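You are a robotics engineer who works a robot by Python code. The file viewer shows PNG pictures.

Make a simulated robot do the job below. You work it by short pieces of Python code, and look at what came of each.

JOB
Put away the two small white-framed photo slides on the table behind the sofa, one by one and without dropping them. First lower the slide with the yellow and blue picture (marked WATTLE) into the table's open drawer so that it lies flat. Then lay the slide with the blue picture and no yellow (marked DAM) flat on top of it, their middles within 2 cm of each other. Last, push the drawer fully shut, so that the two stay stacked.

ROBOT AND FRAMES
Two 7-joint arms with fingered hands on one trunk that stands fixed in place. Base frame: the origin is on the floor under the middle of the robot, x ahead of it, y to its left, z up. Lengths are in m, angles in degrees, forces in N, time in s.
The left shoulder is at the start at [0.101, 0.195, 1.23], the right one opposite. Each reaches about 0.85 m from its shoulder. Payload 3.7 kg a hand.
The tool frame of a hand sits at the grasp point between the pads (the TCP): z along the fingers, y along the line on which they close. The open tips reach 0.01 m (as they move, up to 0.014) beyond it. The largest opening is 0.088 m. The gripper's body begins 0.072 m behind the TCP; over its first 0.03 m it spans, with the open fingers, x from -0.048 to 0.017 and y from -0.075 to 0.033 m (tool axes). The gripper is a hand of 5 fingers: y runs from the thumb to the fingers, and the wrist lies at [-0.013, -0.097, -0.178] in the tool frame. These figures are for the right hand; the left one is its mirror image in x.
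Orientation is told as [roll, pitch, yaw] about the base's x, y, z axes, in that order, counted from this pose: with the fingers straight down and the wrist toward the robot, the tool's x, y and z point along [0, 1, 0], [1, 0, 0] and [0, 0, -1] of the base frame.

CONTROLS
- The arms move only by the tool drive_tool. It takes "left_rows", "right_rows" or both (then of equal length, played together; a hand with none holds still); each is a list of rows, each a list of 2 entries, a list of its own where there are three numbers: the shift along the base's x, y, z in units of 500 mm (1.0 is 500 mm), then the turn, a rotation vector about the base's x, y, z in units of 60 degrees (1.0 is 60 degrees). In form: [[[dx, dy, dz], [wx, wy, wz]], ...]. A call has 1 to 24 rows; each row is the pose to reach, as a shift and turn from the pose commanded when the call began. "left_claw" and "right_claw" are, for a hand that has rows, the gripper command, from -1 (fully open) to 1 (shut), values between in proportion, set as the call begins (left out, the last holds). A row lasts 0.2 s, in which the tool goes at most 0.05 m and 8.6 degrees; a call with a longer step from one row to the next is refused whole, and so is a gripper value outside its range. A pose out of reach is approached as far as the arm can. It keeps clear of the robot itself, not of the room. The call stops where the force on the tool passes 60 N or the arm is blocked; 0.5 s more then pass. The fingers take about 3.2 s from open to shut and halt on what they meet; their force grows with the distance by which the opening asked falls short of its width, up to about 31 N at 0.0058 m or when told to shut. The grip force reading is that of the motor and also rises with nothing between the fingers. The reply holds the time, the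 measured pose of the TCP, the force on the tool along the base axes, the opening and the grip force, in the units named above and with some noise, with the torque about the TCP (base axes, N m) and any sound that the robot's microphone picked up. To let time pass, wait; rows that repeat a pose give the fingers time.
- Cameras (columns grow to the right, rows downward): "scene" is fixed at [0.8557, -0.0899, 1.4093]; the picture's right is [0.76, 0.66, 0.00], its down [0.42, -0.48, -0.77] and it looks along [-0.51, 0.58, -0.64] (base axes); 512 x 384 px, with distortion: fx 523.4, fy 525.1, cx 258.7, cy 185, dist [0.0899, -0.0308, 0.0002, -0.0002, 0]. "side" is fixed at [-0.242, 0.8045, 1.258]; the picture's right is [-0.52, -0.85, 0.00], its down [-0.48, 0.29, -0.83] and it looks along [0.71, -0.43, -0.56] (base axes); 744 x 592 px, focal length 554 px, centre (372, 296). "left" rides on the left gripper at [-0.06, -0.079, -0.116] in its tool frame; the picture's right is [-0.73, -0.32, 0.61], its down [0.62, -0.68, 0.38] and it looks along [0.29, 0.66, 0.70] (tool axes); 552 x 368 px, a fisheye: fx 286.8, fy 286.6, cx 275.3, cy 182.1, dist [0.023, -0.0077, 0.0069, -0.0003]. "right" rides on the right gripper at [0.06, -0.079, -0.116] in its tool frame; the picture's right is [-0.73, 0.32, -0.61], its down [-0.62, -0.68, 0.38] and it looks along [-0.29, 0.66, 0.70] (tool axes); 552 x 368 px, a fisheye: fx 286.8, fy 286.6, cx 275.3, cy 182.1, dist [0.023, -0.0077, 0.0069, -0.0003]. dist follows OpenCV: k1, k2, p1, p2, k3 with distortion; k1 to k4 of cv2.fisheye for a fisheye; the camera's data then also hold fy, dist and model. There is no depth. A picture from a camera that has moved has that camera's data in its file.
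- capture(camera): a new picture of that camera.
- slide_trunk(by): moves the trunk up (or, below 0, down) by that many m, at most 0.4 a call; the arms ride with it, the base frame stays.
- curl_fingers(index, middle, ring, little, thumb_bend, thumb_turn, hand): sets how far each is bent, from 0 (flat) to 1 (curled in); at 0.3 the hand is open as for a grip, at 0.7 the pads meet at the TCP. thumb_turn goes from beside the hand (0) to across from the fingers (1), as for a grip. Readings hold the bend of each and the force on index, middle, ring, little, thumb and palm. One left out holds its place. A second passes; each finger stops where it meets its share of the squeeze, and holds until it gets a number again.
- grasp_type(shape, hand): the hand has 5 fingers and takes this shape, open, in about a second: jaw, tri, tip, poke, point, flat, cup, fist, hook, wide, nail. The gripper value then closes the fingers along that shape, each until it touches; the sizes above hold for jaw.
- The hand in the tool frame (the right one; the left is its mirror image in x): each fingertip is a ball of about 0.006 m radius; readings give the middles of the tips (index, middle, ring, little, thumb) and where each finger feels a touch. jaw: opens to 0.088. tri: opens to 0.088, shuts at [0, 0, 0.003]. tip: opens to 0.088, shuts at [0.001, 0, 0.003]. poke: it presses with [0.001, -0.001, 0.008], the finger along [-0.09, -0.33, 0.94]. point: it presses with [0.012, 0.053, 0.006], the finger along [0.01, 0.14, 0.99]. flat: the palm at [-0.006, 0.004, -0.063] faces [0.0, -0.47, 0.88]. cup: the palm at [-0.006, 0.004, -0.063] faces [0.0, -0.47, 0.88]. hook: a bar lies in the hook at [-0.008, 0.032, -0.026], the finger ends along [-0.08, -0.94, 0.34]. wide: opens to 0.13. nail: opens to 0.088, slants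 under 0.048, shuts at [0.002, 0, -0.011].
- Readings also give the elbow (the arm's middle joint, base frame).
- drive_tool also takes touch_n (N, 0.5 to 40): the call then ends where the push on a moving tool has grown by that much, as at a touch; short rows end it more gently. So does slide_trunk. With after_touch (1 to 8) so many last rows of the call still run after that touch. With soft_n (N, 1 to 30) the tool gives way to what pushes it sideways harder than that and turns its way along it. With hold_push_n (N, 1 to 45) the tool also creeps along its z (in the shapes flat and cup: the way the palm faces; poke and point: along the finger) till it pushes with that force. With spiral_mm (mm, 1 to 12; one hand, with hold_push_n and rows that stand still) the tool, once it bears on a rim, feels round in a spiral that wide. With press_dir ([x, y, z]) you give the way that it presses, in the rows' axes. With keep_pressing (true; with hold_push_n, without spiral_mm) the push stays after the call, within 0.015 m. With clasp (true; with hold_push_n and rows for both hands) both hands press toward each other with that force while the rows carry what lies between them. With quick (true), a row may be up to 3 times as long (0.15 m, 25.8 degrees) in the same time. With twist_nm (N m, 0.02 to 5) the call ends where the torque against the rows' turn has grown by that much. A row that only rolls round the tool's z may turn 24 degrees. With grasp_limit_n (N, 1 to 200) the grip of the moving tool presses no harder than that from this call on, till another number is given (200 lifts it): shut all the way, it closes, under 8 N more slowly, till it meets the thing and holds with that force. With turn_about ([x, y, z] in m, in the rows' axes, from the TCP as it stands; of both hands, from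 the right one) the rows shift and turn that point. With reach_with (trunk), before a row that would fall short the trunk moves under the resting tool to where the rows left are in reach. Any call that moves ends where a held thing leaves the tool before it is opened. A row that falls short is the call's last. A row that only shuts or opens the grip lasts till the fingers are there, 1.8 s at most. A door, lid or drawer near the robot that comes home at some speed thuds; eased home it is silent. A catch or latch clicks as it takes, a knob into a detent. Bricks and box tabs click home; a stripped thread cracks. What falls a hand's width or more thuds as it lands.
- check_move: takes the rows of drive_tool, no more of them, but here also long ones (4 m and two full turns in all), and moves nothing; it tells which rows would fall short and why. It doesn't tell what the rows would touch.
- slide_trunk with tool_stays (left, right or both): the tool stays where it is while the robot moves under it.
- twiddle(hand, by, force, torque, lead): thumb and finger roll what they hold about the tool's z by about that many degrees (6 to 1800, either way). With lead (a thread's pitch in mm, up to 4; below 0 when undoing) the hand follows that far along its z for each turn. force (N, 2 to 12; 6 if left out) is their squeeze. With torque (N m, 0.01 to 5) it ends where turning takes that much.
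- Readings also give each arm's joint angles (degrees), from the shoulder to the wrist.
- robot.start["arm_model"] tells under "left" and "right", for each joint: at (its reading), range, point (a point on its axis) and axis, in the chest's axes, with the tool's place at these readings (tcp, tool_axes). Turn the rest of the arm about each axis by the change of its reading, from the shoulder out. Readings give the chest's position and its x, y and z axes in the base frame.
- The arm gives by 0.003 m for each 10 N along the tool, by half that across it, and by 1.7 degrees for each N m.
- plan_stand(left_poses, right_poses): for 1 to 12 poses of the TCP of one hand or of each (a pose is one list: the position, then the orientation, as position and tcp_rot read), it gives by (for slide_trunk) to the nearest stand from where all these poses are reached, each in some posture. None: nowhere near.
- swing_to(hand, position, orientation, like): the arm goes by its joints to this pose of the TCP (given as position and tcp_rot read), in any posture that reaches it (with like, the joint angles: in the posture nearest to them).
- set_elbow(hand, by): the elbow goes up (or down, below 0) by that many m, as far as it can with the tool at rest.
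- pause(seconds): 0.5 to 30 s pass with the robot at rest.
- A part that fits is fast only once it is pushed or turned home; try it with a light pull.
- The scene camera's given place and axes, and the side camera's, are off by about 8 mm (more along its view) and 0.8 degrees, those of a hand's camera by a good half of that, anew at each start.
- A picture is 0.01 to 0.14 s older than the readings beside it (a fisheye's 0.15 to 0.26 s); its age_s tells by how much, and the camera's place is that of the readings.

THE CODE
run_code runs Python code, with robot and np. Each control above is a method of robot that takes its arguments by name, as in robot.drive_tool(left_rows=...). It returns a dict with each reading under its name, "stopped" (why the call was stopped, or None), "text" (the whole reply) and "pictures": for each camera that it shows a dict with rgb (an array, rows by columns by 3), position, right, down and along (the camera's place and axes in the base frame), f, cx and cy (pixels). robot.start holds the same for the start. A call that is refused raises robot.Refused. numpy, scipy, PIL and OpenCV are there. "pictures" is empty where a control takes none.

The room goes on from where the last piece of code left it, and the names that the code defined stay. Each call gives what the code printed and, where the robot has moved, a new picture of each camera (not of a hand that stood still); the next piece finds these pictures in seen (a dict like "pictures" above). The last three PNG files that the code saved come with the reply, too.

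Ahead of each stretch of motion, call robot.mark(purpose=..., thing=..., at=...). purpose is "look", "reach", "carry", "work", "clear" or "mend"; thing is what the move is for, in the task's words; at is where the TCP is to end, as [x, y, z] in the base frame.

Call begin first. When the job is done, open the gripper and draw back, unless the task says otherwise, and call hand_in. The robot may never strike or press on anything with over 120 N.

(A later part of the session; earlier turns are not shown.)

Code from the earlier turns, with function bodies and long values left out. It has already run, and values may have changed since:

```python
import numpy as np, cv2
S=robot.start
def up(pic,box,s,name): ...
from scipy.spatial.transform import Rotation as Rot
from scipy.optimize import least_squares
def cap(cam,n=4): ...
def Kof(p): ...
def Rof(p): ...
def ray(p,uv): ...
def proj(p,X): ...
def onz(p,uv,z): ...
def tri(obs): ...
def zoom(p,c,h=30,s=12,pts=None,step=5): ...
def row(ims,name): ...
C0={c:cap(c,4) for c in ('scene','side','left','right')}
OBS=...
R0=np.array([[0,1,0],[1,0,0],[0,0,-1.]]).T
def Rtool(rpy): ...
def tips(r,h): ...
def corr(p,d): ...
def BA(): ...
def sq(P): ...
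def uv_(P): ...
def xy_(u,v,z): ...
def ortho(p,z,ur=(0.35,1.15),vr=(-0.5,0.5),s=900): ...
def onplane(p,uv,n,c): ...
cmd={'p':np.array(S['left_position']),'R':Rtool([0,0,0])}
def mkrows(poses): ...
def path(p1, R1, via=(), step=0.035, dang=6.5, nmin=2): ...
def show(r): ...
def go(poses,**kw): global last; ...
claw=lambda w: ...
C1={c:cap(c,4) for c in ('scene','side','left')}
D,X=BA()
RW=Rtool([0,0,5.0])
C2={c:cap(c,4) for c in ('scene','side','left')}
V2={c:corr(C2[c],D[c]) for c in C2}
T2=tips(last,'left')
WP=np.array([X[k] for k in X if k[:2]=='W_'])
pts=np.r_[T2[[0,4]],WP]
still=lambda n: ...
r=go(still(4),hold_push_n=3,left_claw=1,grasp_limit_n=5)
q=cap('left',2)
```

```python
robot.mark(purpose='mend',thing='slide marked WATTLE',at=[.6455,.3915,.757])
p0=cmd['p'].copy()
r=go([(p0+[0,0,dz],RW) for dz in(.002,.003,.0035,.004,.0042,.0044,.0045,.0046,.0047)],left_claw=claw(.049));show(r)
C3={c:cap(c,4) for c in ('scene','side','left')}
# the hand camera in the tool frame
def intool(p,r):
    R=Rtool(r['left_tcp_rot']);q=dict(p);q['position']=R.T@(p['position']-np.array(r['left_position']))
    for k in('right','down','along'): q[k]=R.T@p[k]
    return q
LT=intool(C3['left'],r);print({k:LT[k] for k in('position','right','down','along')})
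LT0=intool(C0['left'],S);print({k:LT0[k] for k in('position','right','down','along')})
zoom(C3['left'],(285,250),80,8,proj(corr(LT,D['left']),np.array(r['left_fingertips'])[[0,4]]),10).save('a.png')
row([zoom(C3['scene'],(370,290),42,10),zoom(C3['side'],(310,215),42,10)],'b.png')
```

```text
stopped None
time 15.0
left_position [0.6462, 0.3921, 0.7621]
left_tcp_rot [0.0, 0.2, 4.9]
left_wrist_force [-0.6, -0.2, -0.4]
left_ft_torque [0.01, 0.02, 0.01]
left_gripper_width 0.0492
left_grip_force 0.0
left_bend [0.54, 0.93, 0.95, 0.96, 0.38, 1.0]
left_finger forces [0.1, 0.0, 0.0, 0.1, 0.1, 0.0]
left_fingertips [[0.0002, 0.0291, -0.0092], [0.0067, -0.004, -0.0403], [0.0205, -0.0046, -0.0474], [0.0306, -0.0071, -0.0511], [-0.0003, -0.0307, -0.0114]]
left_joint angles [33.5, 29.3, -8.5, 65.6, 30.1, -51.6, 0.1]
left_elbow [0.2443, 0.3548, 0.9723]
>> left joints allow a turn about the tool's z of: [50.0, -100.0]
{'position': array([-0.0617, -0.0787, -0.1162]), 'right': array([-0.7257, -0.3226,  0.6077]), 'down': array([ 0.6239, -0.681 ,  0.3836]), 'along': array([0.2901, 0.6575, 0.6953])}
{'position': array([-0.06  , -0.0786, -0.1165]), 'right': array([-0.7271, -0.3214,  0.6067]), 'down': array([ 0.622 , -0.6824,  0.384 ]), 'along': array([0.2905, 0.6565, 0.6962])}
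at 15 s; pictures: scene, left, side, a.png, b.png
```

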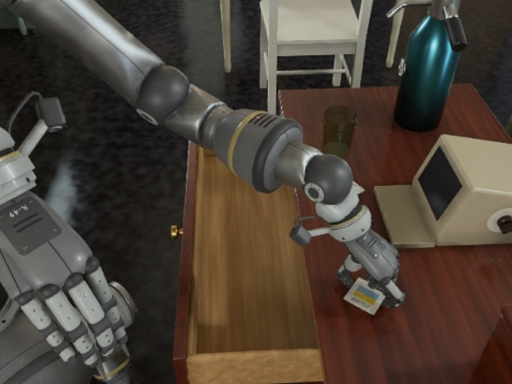

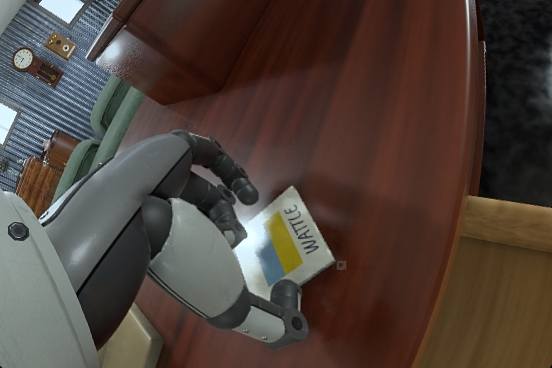

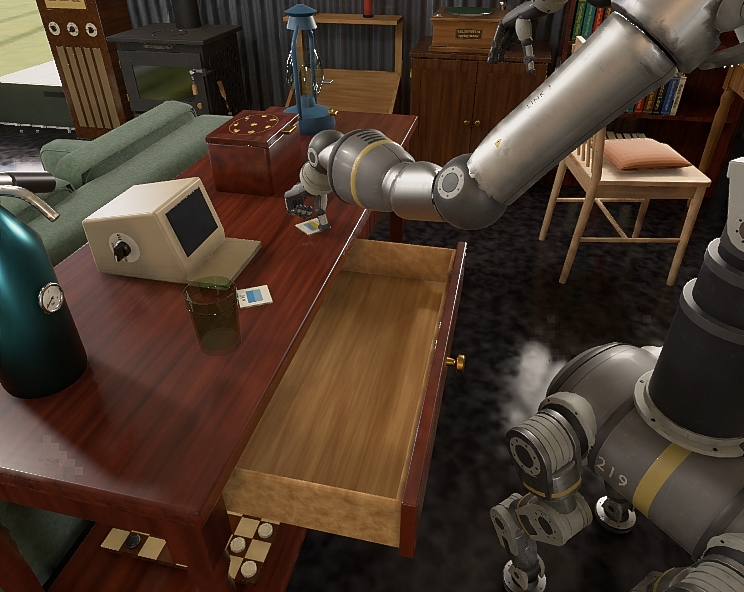

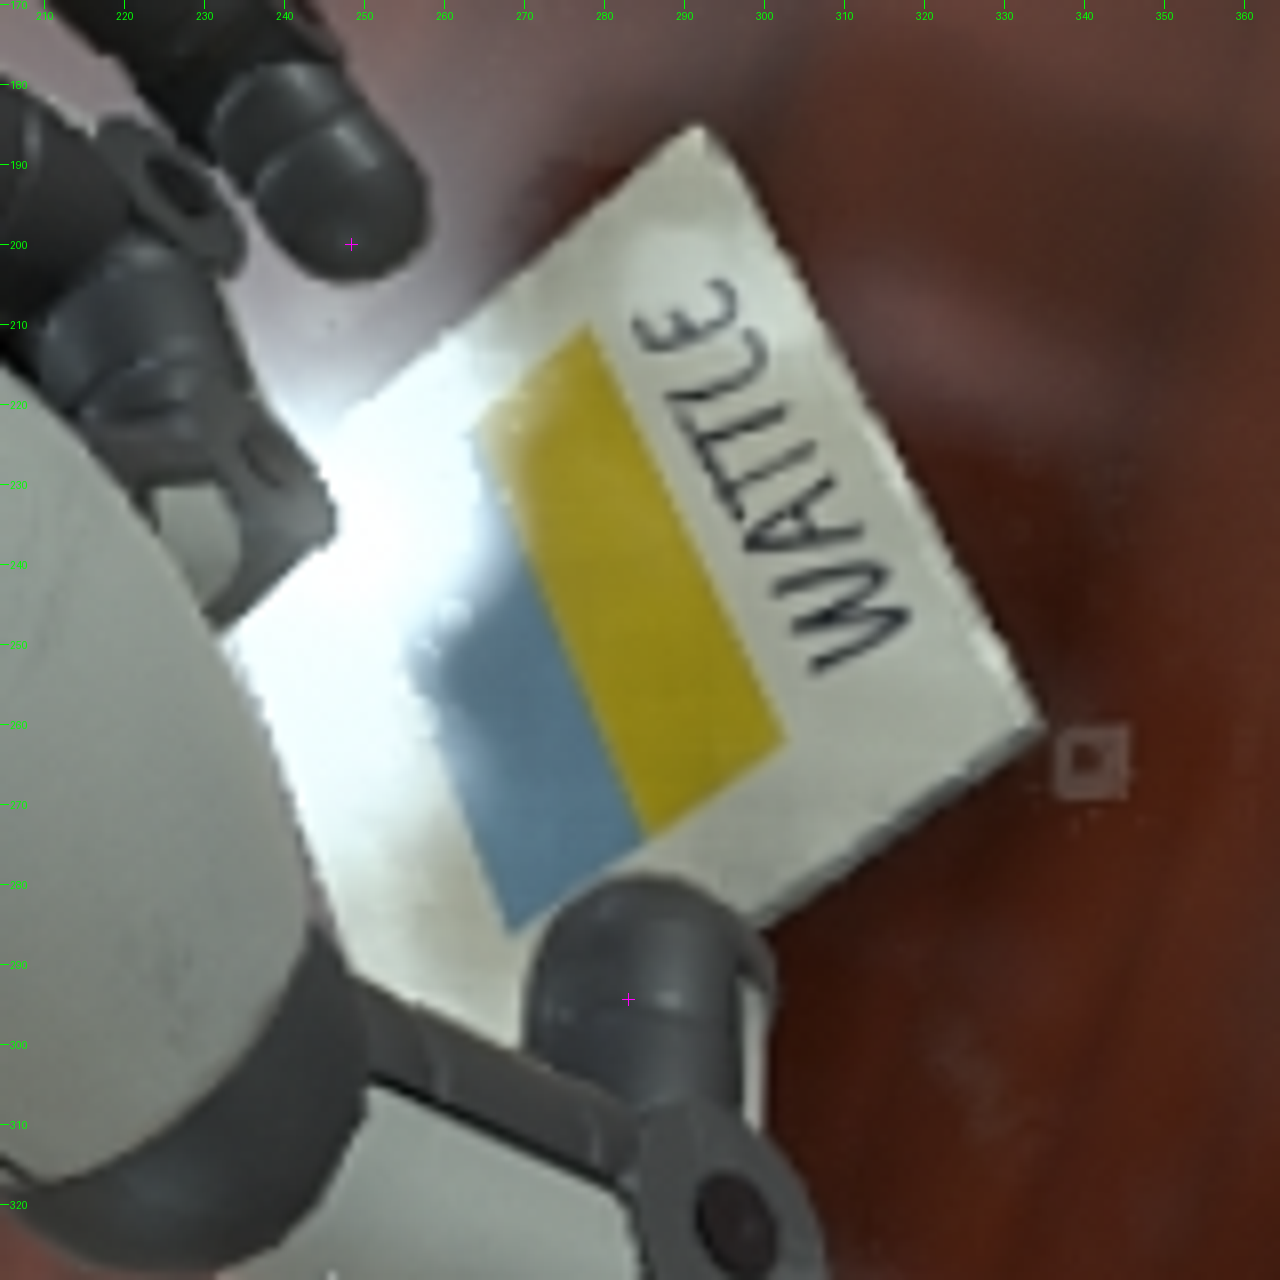

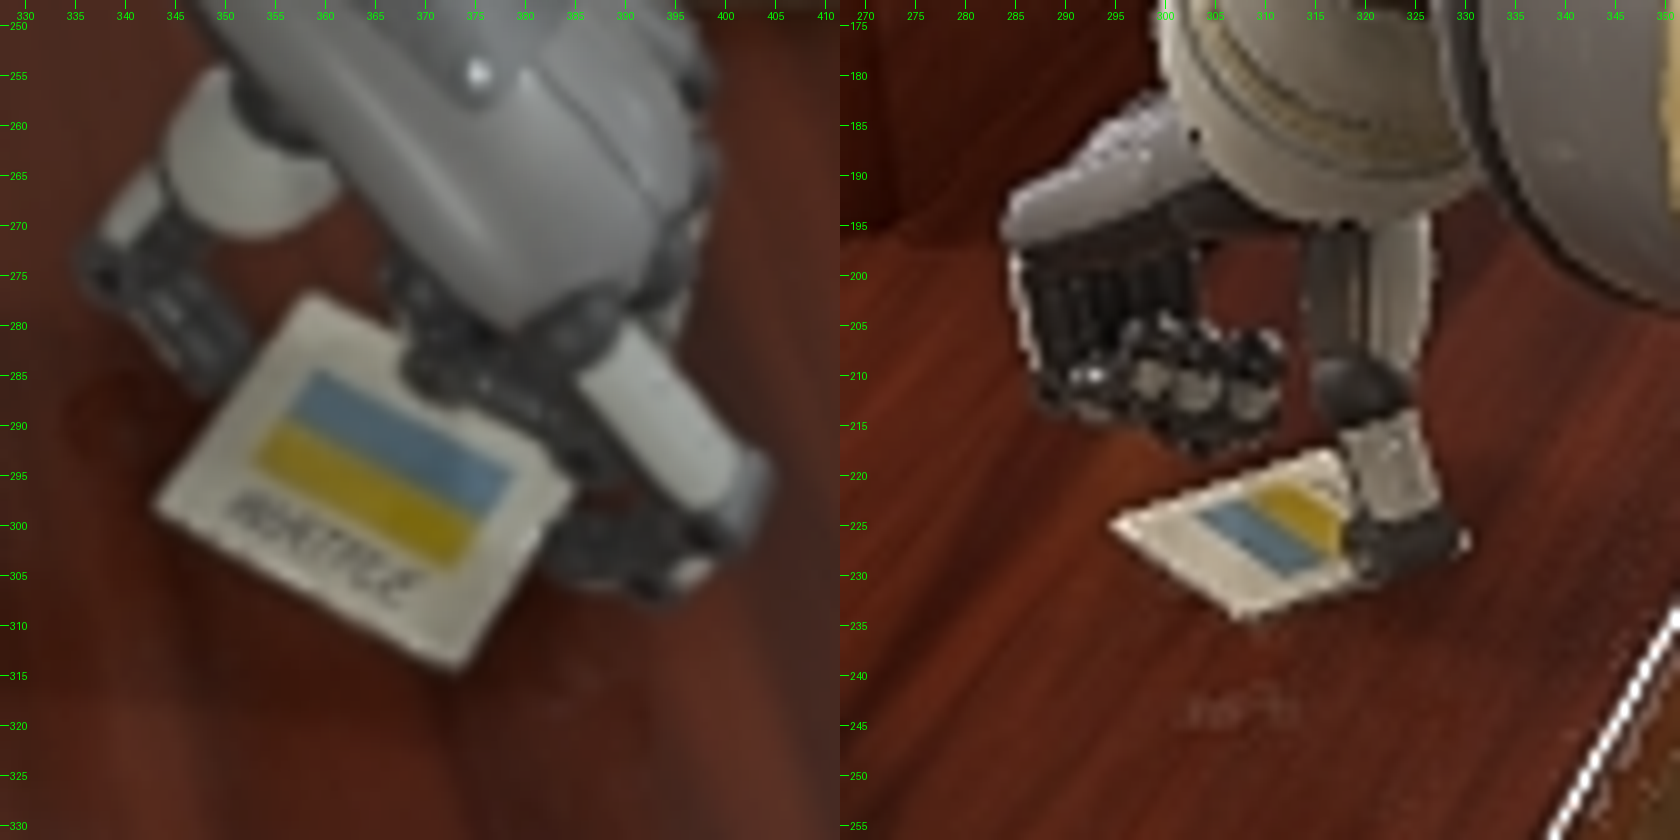

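```python
LN=dict(LT0);LN['position']=np.array([-.06,-.079,-.116])
TIPOBS=[((-0.005,0.049,0.002),(260,176.7),1),((0.009,0.05,0.003),(244.8,190.2),1),((0.023,0.05,0),(226.7,199.8),1),((0,-0.0497,0.0015),(316.5,331),2),
((0,0.0362,-0.0032),(254.6,194.2),1),((0,-0.0376,-0.0042),(297.5,306),1.5),((0,0.0322,-0.007),(254,199.5),1.5),((0,-0.0335,-0.0075),(288.5,292.5),1.5),
((0,.0293,-.010),(248.5,195.3),1.5),((0,-.0307,-.0112),(284,293),1.5)]
def sqr(c,yaw,a,b,z):
    R=Rot.from_euler('z',yaw,degrees=True).as_matrix()
    return np.array([[-a,b,0],[a,b,0],[a,-b,0],[-a,-b,0]])/2@R.T+[c[0],c[1],z]  # TL TR BR BL
def camat(p,yaw,d):
    R=Rtool([0,0,yaw]);q=corr(LN,d);q['position']=p+R@q['position']
    for k in('right','down','along'): q[k]=R@q[k]
    return q
VW=[(np.array([.3764,.4197,.9388]),0,0,{0:OBS['W_TL']['left'],1:OBS['W_TR']['left'],2:OBS['W_BR']['left'],3:OBS['W_BL']['left']},{}),
(np.array([.645,.3944,.7938]),4.95,0,{1:(274.3,242.8),2:(328.3,200),3:(366.5,262.3)},{0:(310.8,284.5),1:(291.2,241.3),2:(317,221.2),3:(340.2,264)}),
(np.array([.6464,.3914,.7640]),5,0,{2:(292,185.7),3:(333.8,260.7)},{0:(268,285.3),2:(278.7,210.3),3:(302.3,262)}),
(np.array([.6464,.3914,.7619]),5,1,{2:(291.7,184.8),3:(334.8,259.6)},{0:(268.4,286.2),2:(277.9,209.8),3:(303,262.1)})]
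def res(x):
    d=x[:6];s,a,b,z=x[6:10];ps=x[10:16].reshape(2,3);e=x[16:].reshape(-1,3)
    r=list(d[:3]/np.array([.003,.003,.005]))+list(d[3:]/np.radians(.3))+[(z-.763)/.001,(s-.05)/.001]
    for P_,uv,sg in TIPOBS: r+=list((proj(corr(LN,d),P_)-uv)/sg)
    for (p,yaw,i,o1,o2),ee in zip(VW,e):
        q=camat(p+ee,yaw,d);r+=list(ee/.0005)
        A=proj(q,sqr(ps[i],ps[i][2],s,s,z));B=proj(q,sqr(ps[i],ps[i][2],a,b,z))
        for k,uv in o1.items(): r+=list((A[k]-uv)/.5)
        for k,uv in o2.items(): r+=list((B[k]-uv)/.7)
    return np.array(r)
o=least_squares(res,np.r_[D['left'],.05,.034,.023,.763,.645,.392,5,.644,.392,5,np.zeros(12)],x_scale='jac')
print(2*o.cost,len(o.fun)-len(o.x));print(o.x[:3]*1000,np.degrees(o.x[3:6]),o.x[6:16],o.x[16:]*1000,sep='\n');print(o.fun[8:28].reshape(-1,2))
DL=o.x[:6].copy();print(cmd['p'])
print([robot.capture(camera='left')['pictures']['left']['position'] for _ in range(3)])
```

```text
153.47805422114004 54
[ 0.3409 -3.4496  0.5348]
[0.2759 0.1082 0.15  ]
[0.0489 0.0329 0.0222 0.7649 0.6436 0.3909 5.2287 0.6424 0.3911 6.3248]
[-0.1223 -0.2319 -0.1743 -0.0131  1.3293  1.9753  0.1354 -1.0974 -1.3249  0.     -0.     -0.9584]
[[-0.8614 -0.0843]
 [-0.2561 -0.4919]
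 [ 0.3427  1.192 ]
 [-0.7969 -0.8067]
 [-0.8481 -1.5221]
 [ 0.6445  0.0041]
 [-1.7712 -2.8934]
 [ 1.7906  3.4828]
 [ 0.4757  1.0705]
 [ 0.1833 -0.8988]]
[0.6465 0.391  0.7619]
[array([0.5735, 0.3239, 0.8786]), array([0.5735, 0.3239, 0.8786]), array([0.5735, 0.3239, 0.8786])]
at 15 s; pictures: none, as the robot has not moved
```

```python
Vs=corr(C3['scene'],D['scene'])
a=onz(Vs,[(348.6,283),(386,301.3)],.7722);print(a,a.mean(0))
for z in(.762,.763,.764): print(sq(onz(Vs,[(359.3,284.3),(379,294.6),(372.7,305.2),(352.2,294.2)],z)))
for C in(C0,C1,C2,C3):
    p=C['left'];Rt=Rof(p)@Rof(LN).T
    print(p['position']-Rt@LN['position'],Rot.from_matrix(Rt@R0.T).as_euler('xyz',degrees=True))
q=corr(LN,DL)
print('tips',onz(q,(248.5,195.3),-.0098),onz(q,(284,293),-.0112))
for z in(0,-.001,-.002,-.003):
    Q=onz(q,[(291.7,184.8),(334.8,259.6),(255,215.5),(300,283)],z);B=onz(q,[(268.4,286.2),(277.9,209.8)],z)
    print(z,Q[:,:2].ravel(),np.linalg.norm(Q[0]-Q[1]),B.mean(0))
```

```text
[[0.6146 0.3844 0.7722]
 [0.6755 0.3928 0.7722]] [0.645  0.3886 0.7722]
(array([0.6428, 0.3909, 0.762 ]), array([0.0336, 0.0236, 0.0346, 0.0235]), array([   5.6237,  -81.997 , -174.3555,   95.6478]))
(array([0.6432, 0.3902, 0.763 ]), array([0.0335, 0.0235, 0.0345, 0.0235]), array([   5.6237,  -81.997 , -174.3555,   95.6478]))
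(array([0.6435, 0.3894, 0.764 ]), array([0.0335, 0.0235, 0.0345, 0.0235]), array([   5.6237,  -81.997 , -174.3555,   95.6478]))
[0.3768 0.4197 0.9393] [ 0.   0.  -0.1]
[0.6454 0.3946 0.7953] [0.1083 0.2985 4.6846]
[0.6466 0.3912 0.764 ] [0.1088 0.1406 4.7593]
[0.6469 0.3904 0.7624] [0.0709 0.1659 4.7861]
tips [ 0.0002  0.0308 -0.0098] [ 0.0004 -0.0312 -0.0112]
0 [-0.0224  0.0245 -0.0241 -0.0265  0.0066  0.0245 -0.0032 -0.0265] 0.05107697394717007 [ 0.0029 -0.0007 -0.    ]
-0.001 [-0.0227  0.0236 -0.0244 -0.027   0.006   0.0236 -0.0037 -0.0269] 0.050639466587436524 [ 0.0023 -0.0014 -0.001 ]
-0.002 [-0.0231  0.0228 -0.0247 -0.0274  0.0054  0.0228 -0.0042 -0.0274] 0.05020195922770293 [ 0.0018 -0.002  -0.002 ]
-0.003 [-0.0234  0.0219 -0.0251 -0.0278  0.0048  0.0219 -0.0048 -0.0278] 0.04976445186796937 [ 0.0012 -0.0027 -0.003 ]
at 15 s; pictures: none, as the robot has not moved
```

```python
p0=cmd['p'].copy()
r=go([(p0+[-.0016,0,0],RW)]*7,hold_push_n=4);show(r)
q=cap('left',2);zoom(q,(285,250),80,8,None,10).save('a.png')
row([zoom(cap('scene'),(370,290),42,10),zoom(cap('side'),(310,215),42,10)],'b.png')
```

```text
stopped None
time 16.7
left_position [0.644, 0.3919, 0.7563]
left_tcp_rot [0.1, 0.2, 4.9]
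left_wrist_force [-1.3, 0.0, 4.1]
left_ft_torque [0.0, -0.01, 0.0]
left_gripper_width 0.0491
left_grip_force 0.0
left_bend [0.54, 0.93, 0.95, 0.96, 0.38, 1.0]
left_finger forces [2.4, 0.1, 0.0, 0.0, 1.6, 0.0]
left_fingertips [[0.0002, 0.0291, -0.0092], [0.0067, -0.004, -0.0403], [0.0205, -0.0046, -0.0474], [0.0306, -0.0071, -0.0511], [-0.0003, -0.0307, -0.0114]]
left_joint angles [33.4, 29.1, -8.6, 64.8, 30.2, -50.8, -0.2]
left_elbow [0.2455, 0.3556, 0.9733]
>> left_mean force: [-0.32, 0.05, 2.86]
>> left_touch: [[-0.0031, 0.0295, -0.0039], -, -, -, [0.0032, -0.0285, -0.0026]]
>> left joints allow a turn about the tool's z of: [50.0, -100.0]
at 17 s; pictures: scene, left, side, a.png, b.png
```

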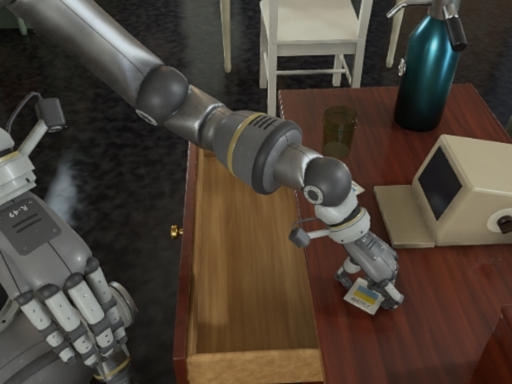

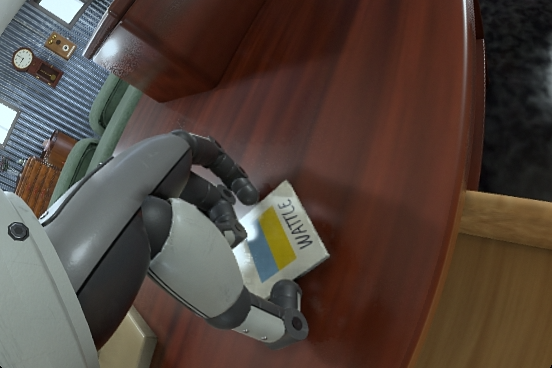

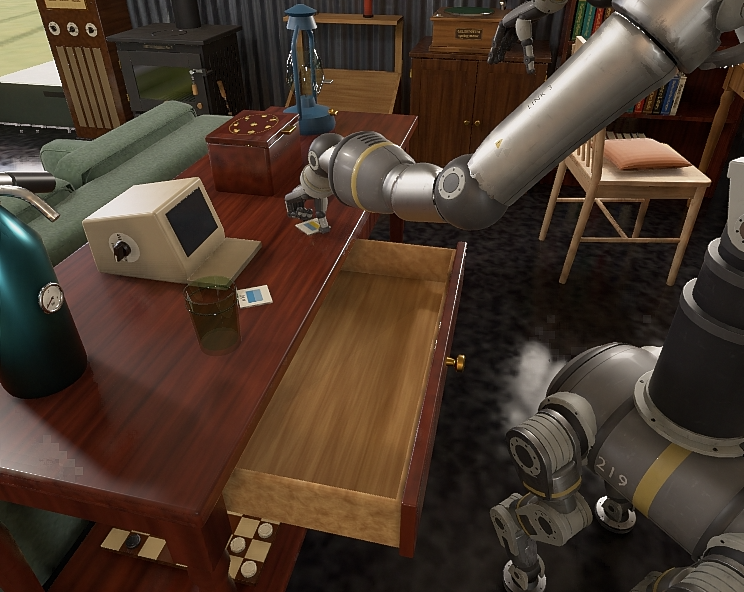

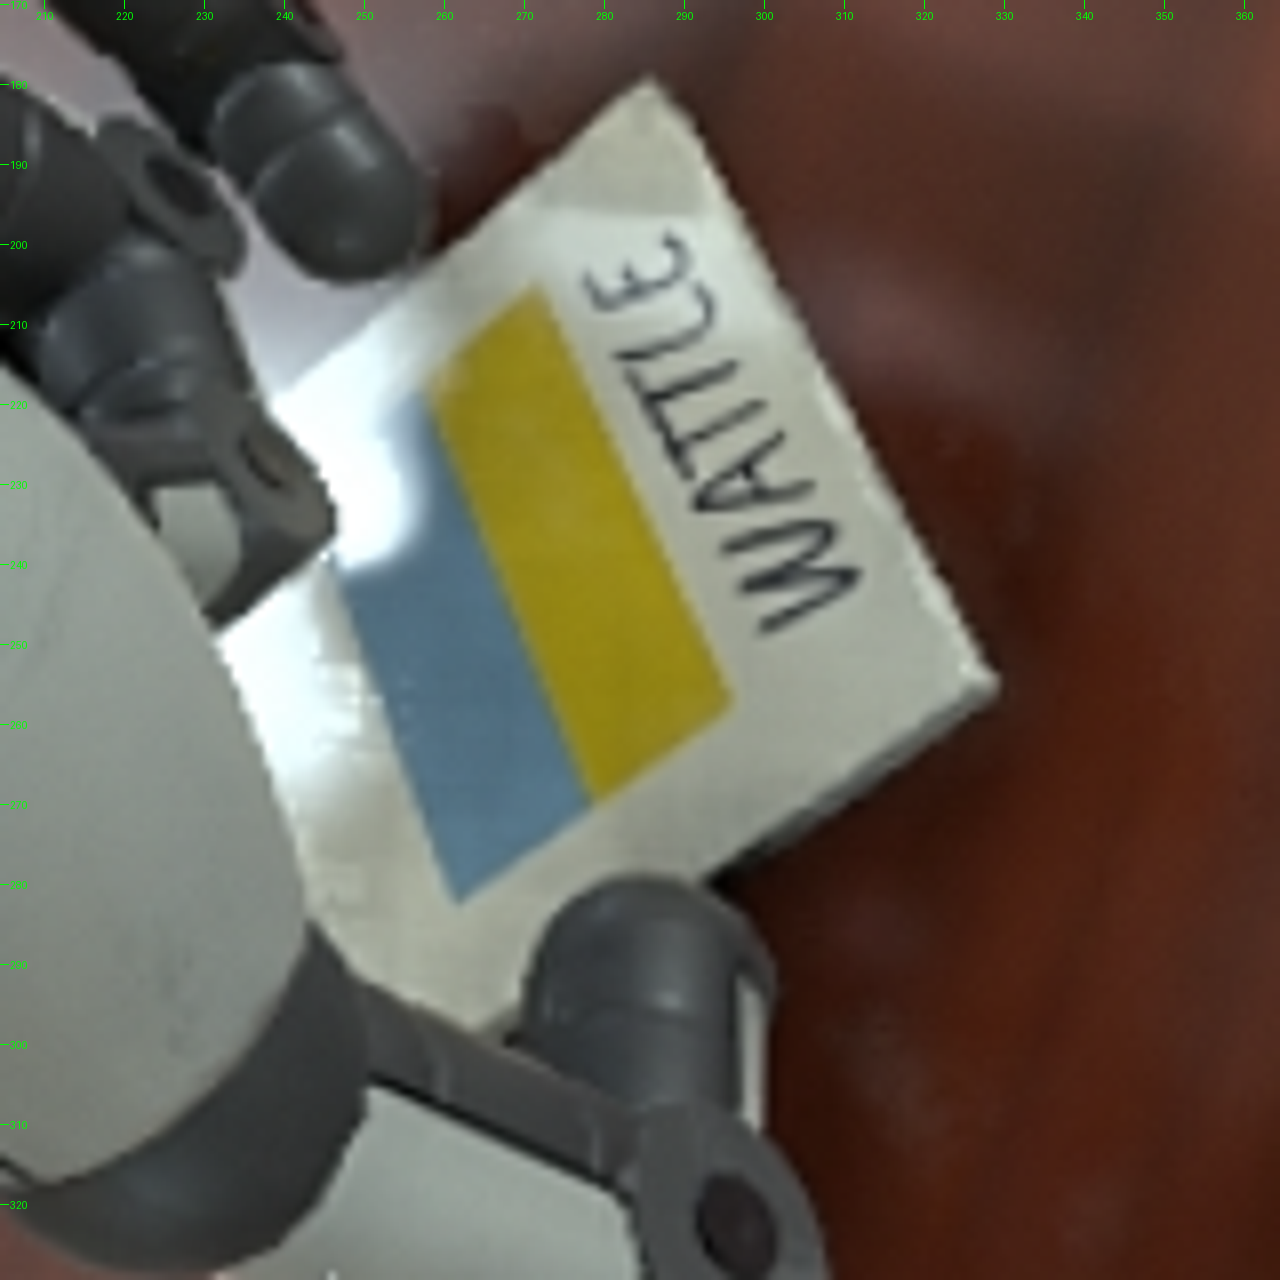

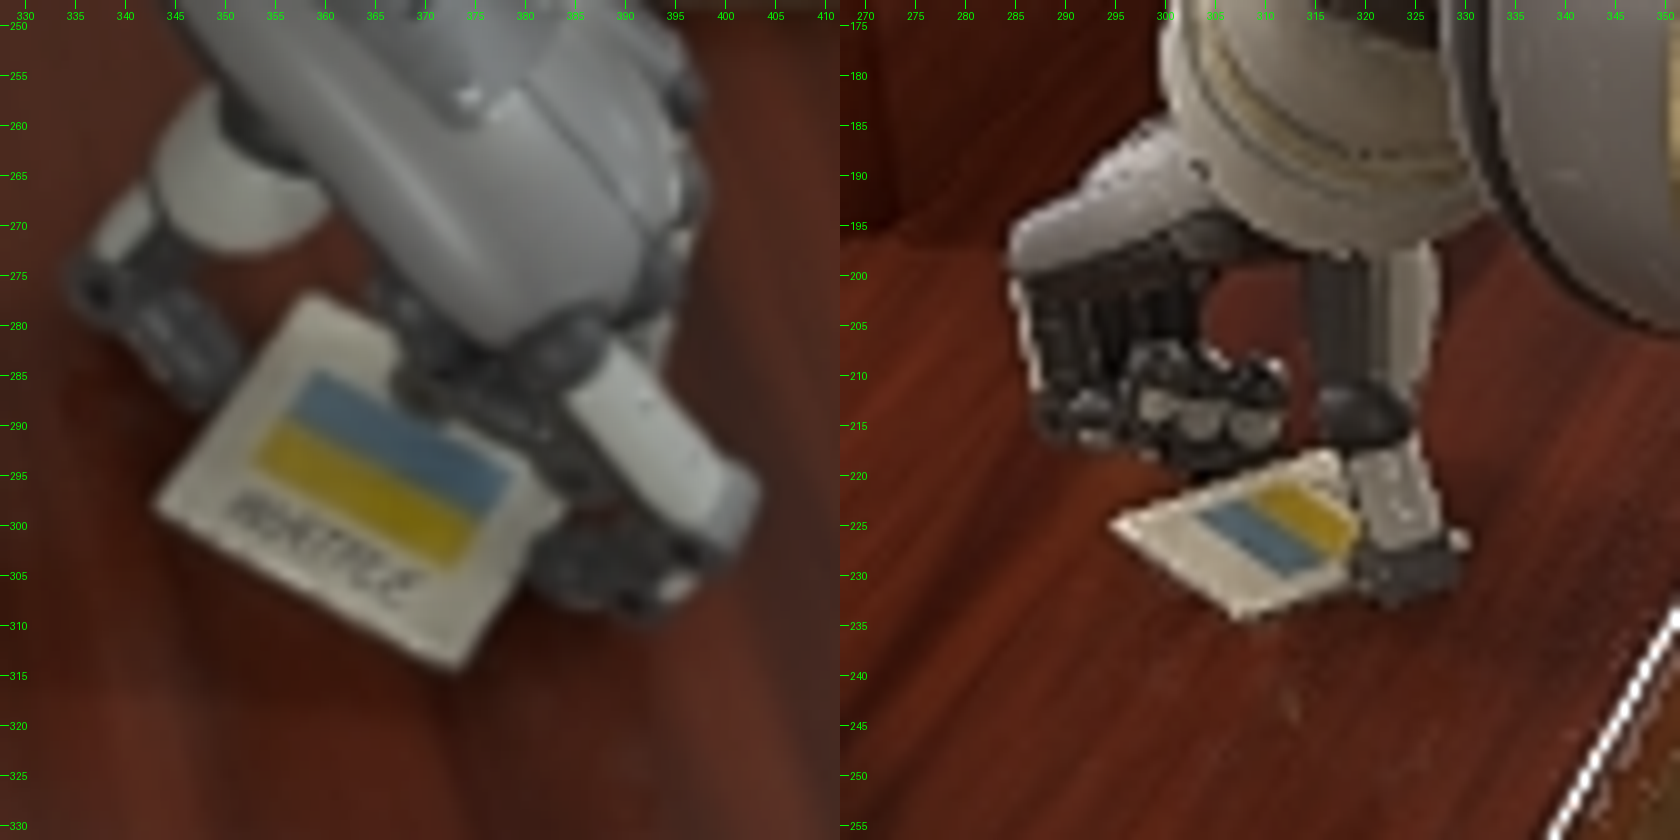

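```python
r=go(still(3),hold_push_n=4,left_claw=1,grasp_limit_n=5);show(r)
q=cap('left',2);zoom(q,(285,250),80,8,None,10).save('a.png')
row([zoom(cap('scene'),(370,290),42,10),zoom(cap('side'),(310,215),42,10)],'b.png')
```

```text
stopped None
time 18.2
left_position [0.6438, 0.3921, 0.7558]
left_tcp_rot [0.1, 0.1, 4.9]
left_wrist_force [-0.5, 0.0, 3.8]
left_ft_torque [-0.01, 0.02, 0.0]
left_gripper_width 0.0445
left_grip_force 5.1
left_bend [0.56, 0.99, 0.99, 1.0, 0.38, 1.0]
left_finger forces [6.0, 0.0, 0.0, 0.0, 6.9, 0.0]
left_fingertips [[-0.001, 0.0287, -0.0111], [0.0067, -0.0026, -0.0465], [0.0203, -0.0053, -0.0519], [0.0297, -0.0071, -0.0569], [-0.0006, -0.027, -0.0106]]
left_joint angles [33.3, 29.1, -8.6, 64.8, 30.2, -50.6, -0.3]
left_elbow [0.2455, 0.3556, 0.9733]
>> left_mean force: [-0.87, 0.22, 4.24]
>> left_touch: [[0.0009, 0.0257, -0.0051], -, -, -, [0.0015, -0.0233, -0.0049]]
>> left joints allow a turn about the tool's z of: [50.0, -100.0]
at 18 s; pictures: scene, left, side, a.png, b.png
```

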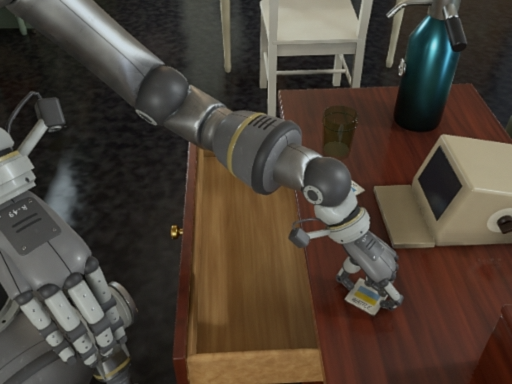

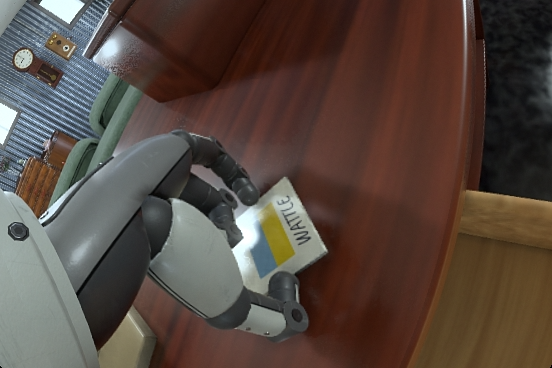

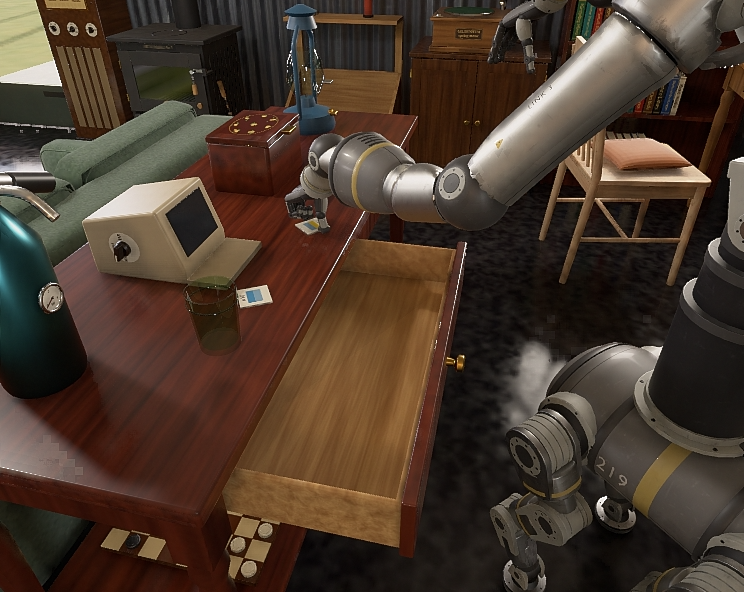

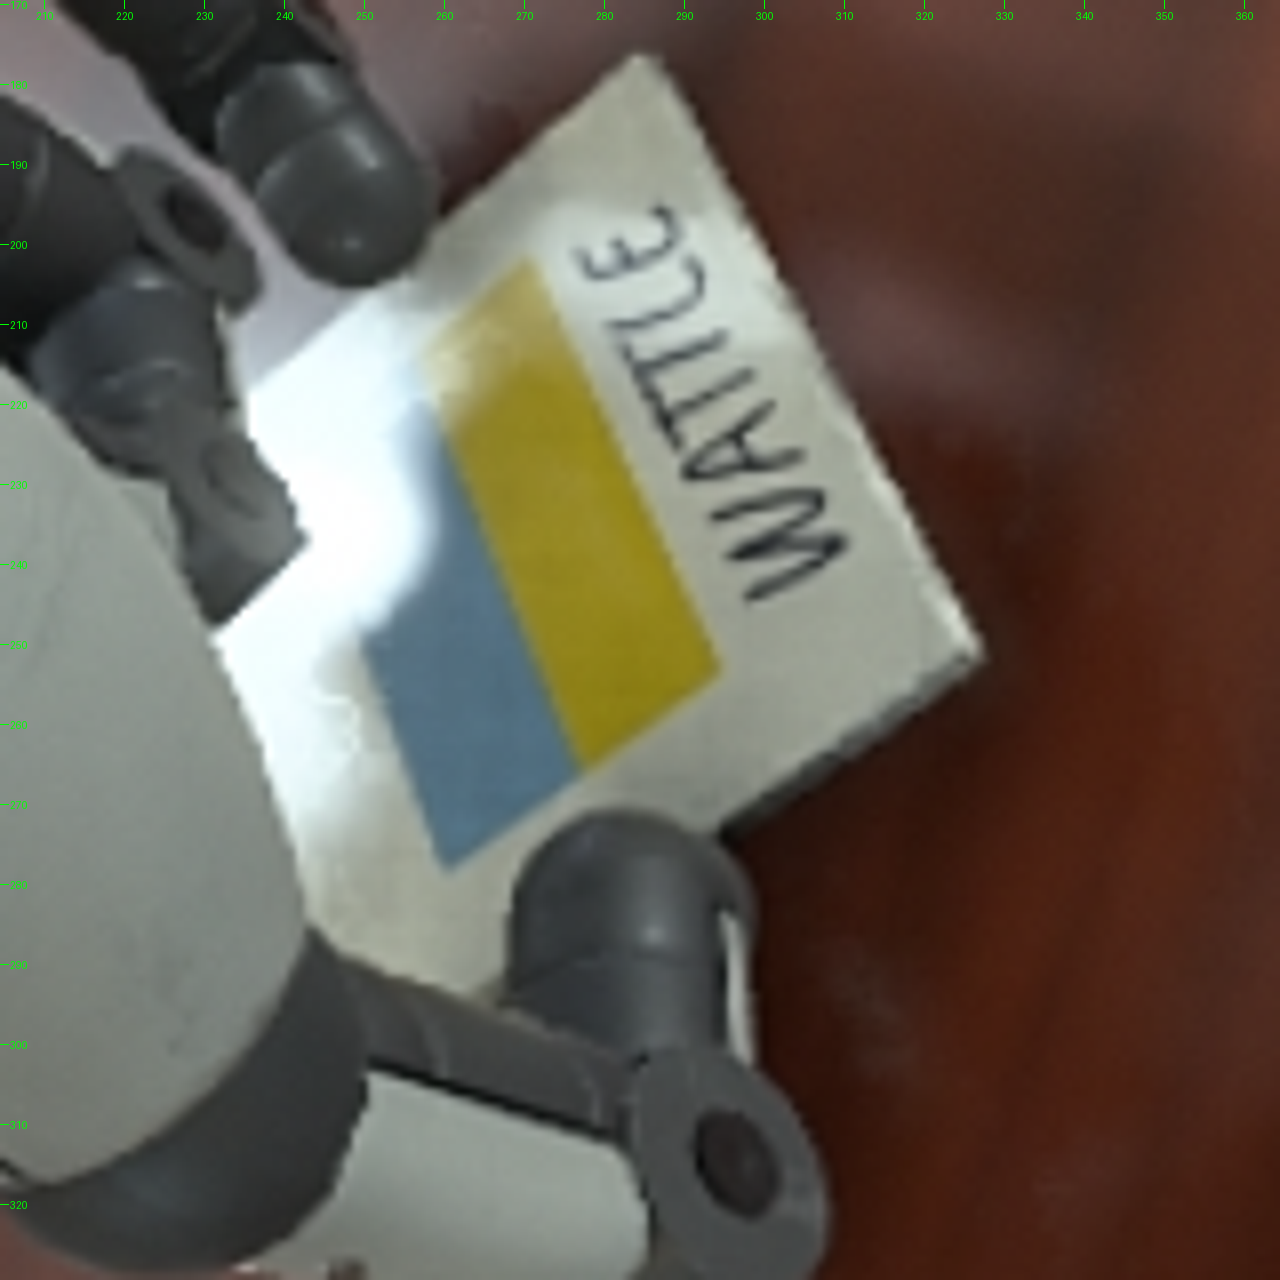

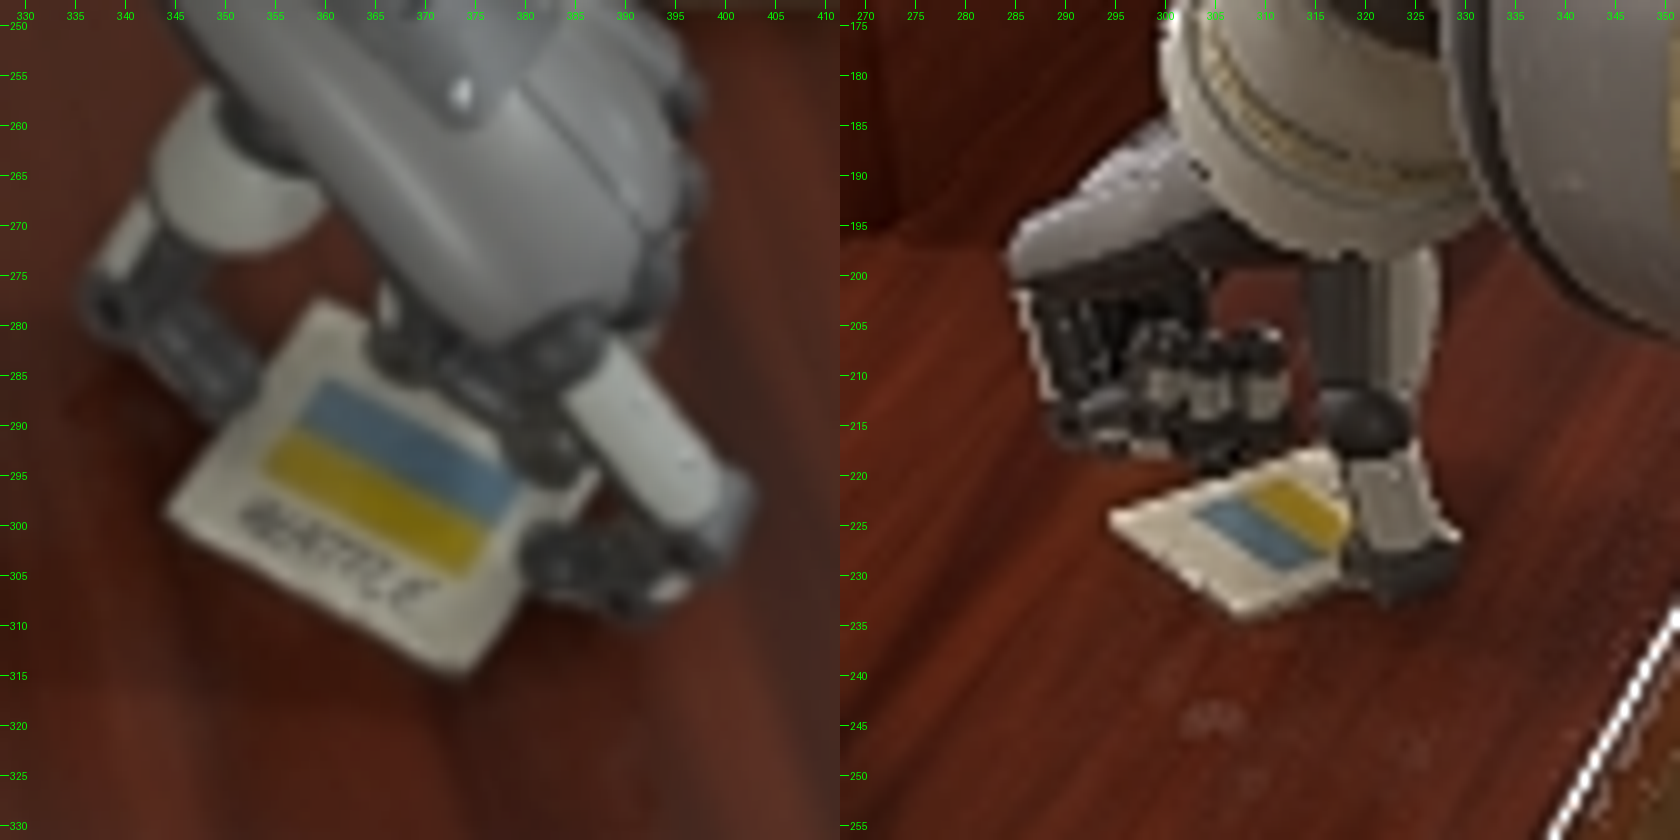

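```python
drop=xy_(.562,-.03,.631)
robot.mark(purpose='carry',thing='slide marked WATTLE',at=[float(a) for a in drop])
cmd['p']=np.array([.6443,.3917,.7558]);p0=cmd['p'].copy()
r=go([(p0+[0,0,dz],RW) for dz in(.003,.009,.016,.022)]);show(r)
q=cap('left',2);zoom(q,(285,250),80,8,None,10).save('a.png')
row([zoom(cap('scene'),(370,285),42,10),zoom(cap('side'),(310,210),42,10)],'b.png')
```

```text
stopped None
time 19.4
left_position [0.6446, 0.3904, 0.7758]
left_tcp_rot [0.1, 0.2, 4.9]
left_wrist_force [0.2, -0.3, -0.2]
left_ft_torque [-0.05, 0.01, -0.05]
left_gripper_width 0.0445
left_grip_force 5.2
left_bend [0.56, 1.0, 1.0, 1.0, 0.38, 1.0]
left_finger forces [5.2, 0.0, 0.0, 0.0, 5.3, 0.0]
left_fingertips [[-0.001, 0.0287, -0.0111], [0.0065, -0.0015, -0.0475], [0.0208, -0.0043, -0.0543], [0.0308, -0.0047, -0.0582], [-0.0006, -0.027, -0.0106]]
left_joint angles [33.0, 30.1, -8.1, 68.8, 30.0, -54.1, 1.3]
left_elbow [0.2408, 0.3615, 0.9759]
>> left_touch: [[0.0028, 0.0275, -0.0057], -, -, -, [0.0019, -0.0227, -0.0047]]
>> left joints allow a turn about the tool's z of: [60.0, -100.0]
at 19 s; pictures: scene, left, side, a.png, b.png
```

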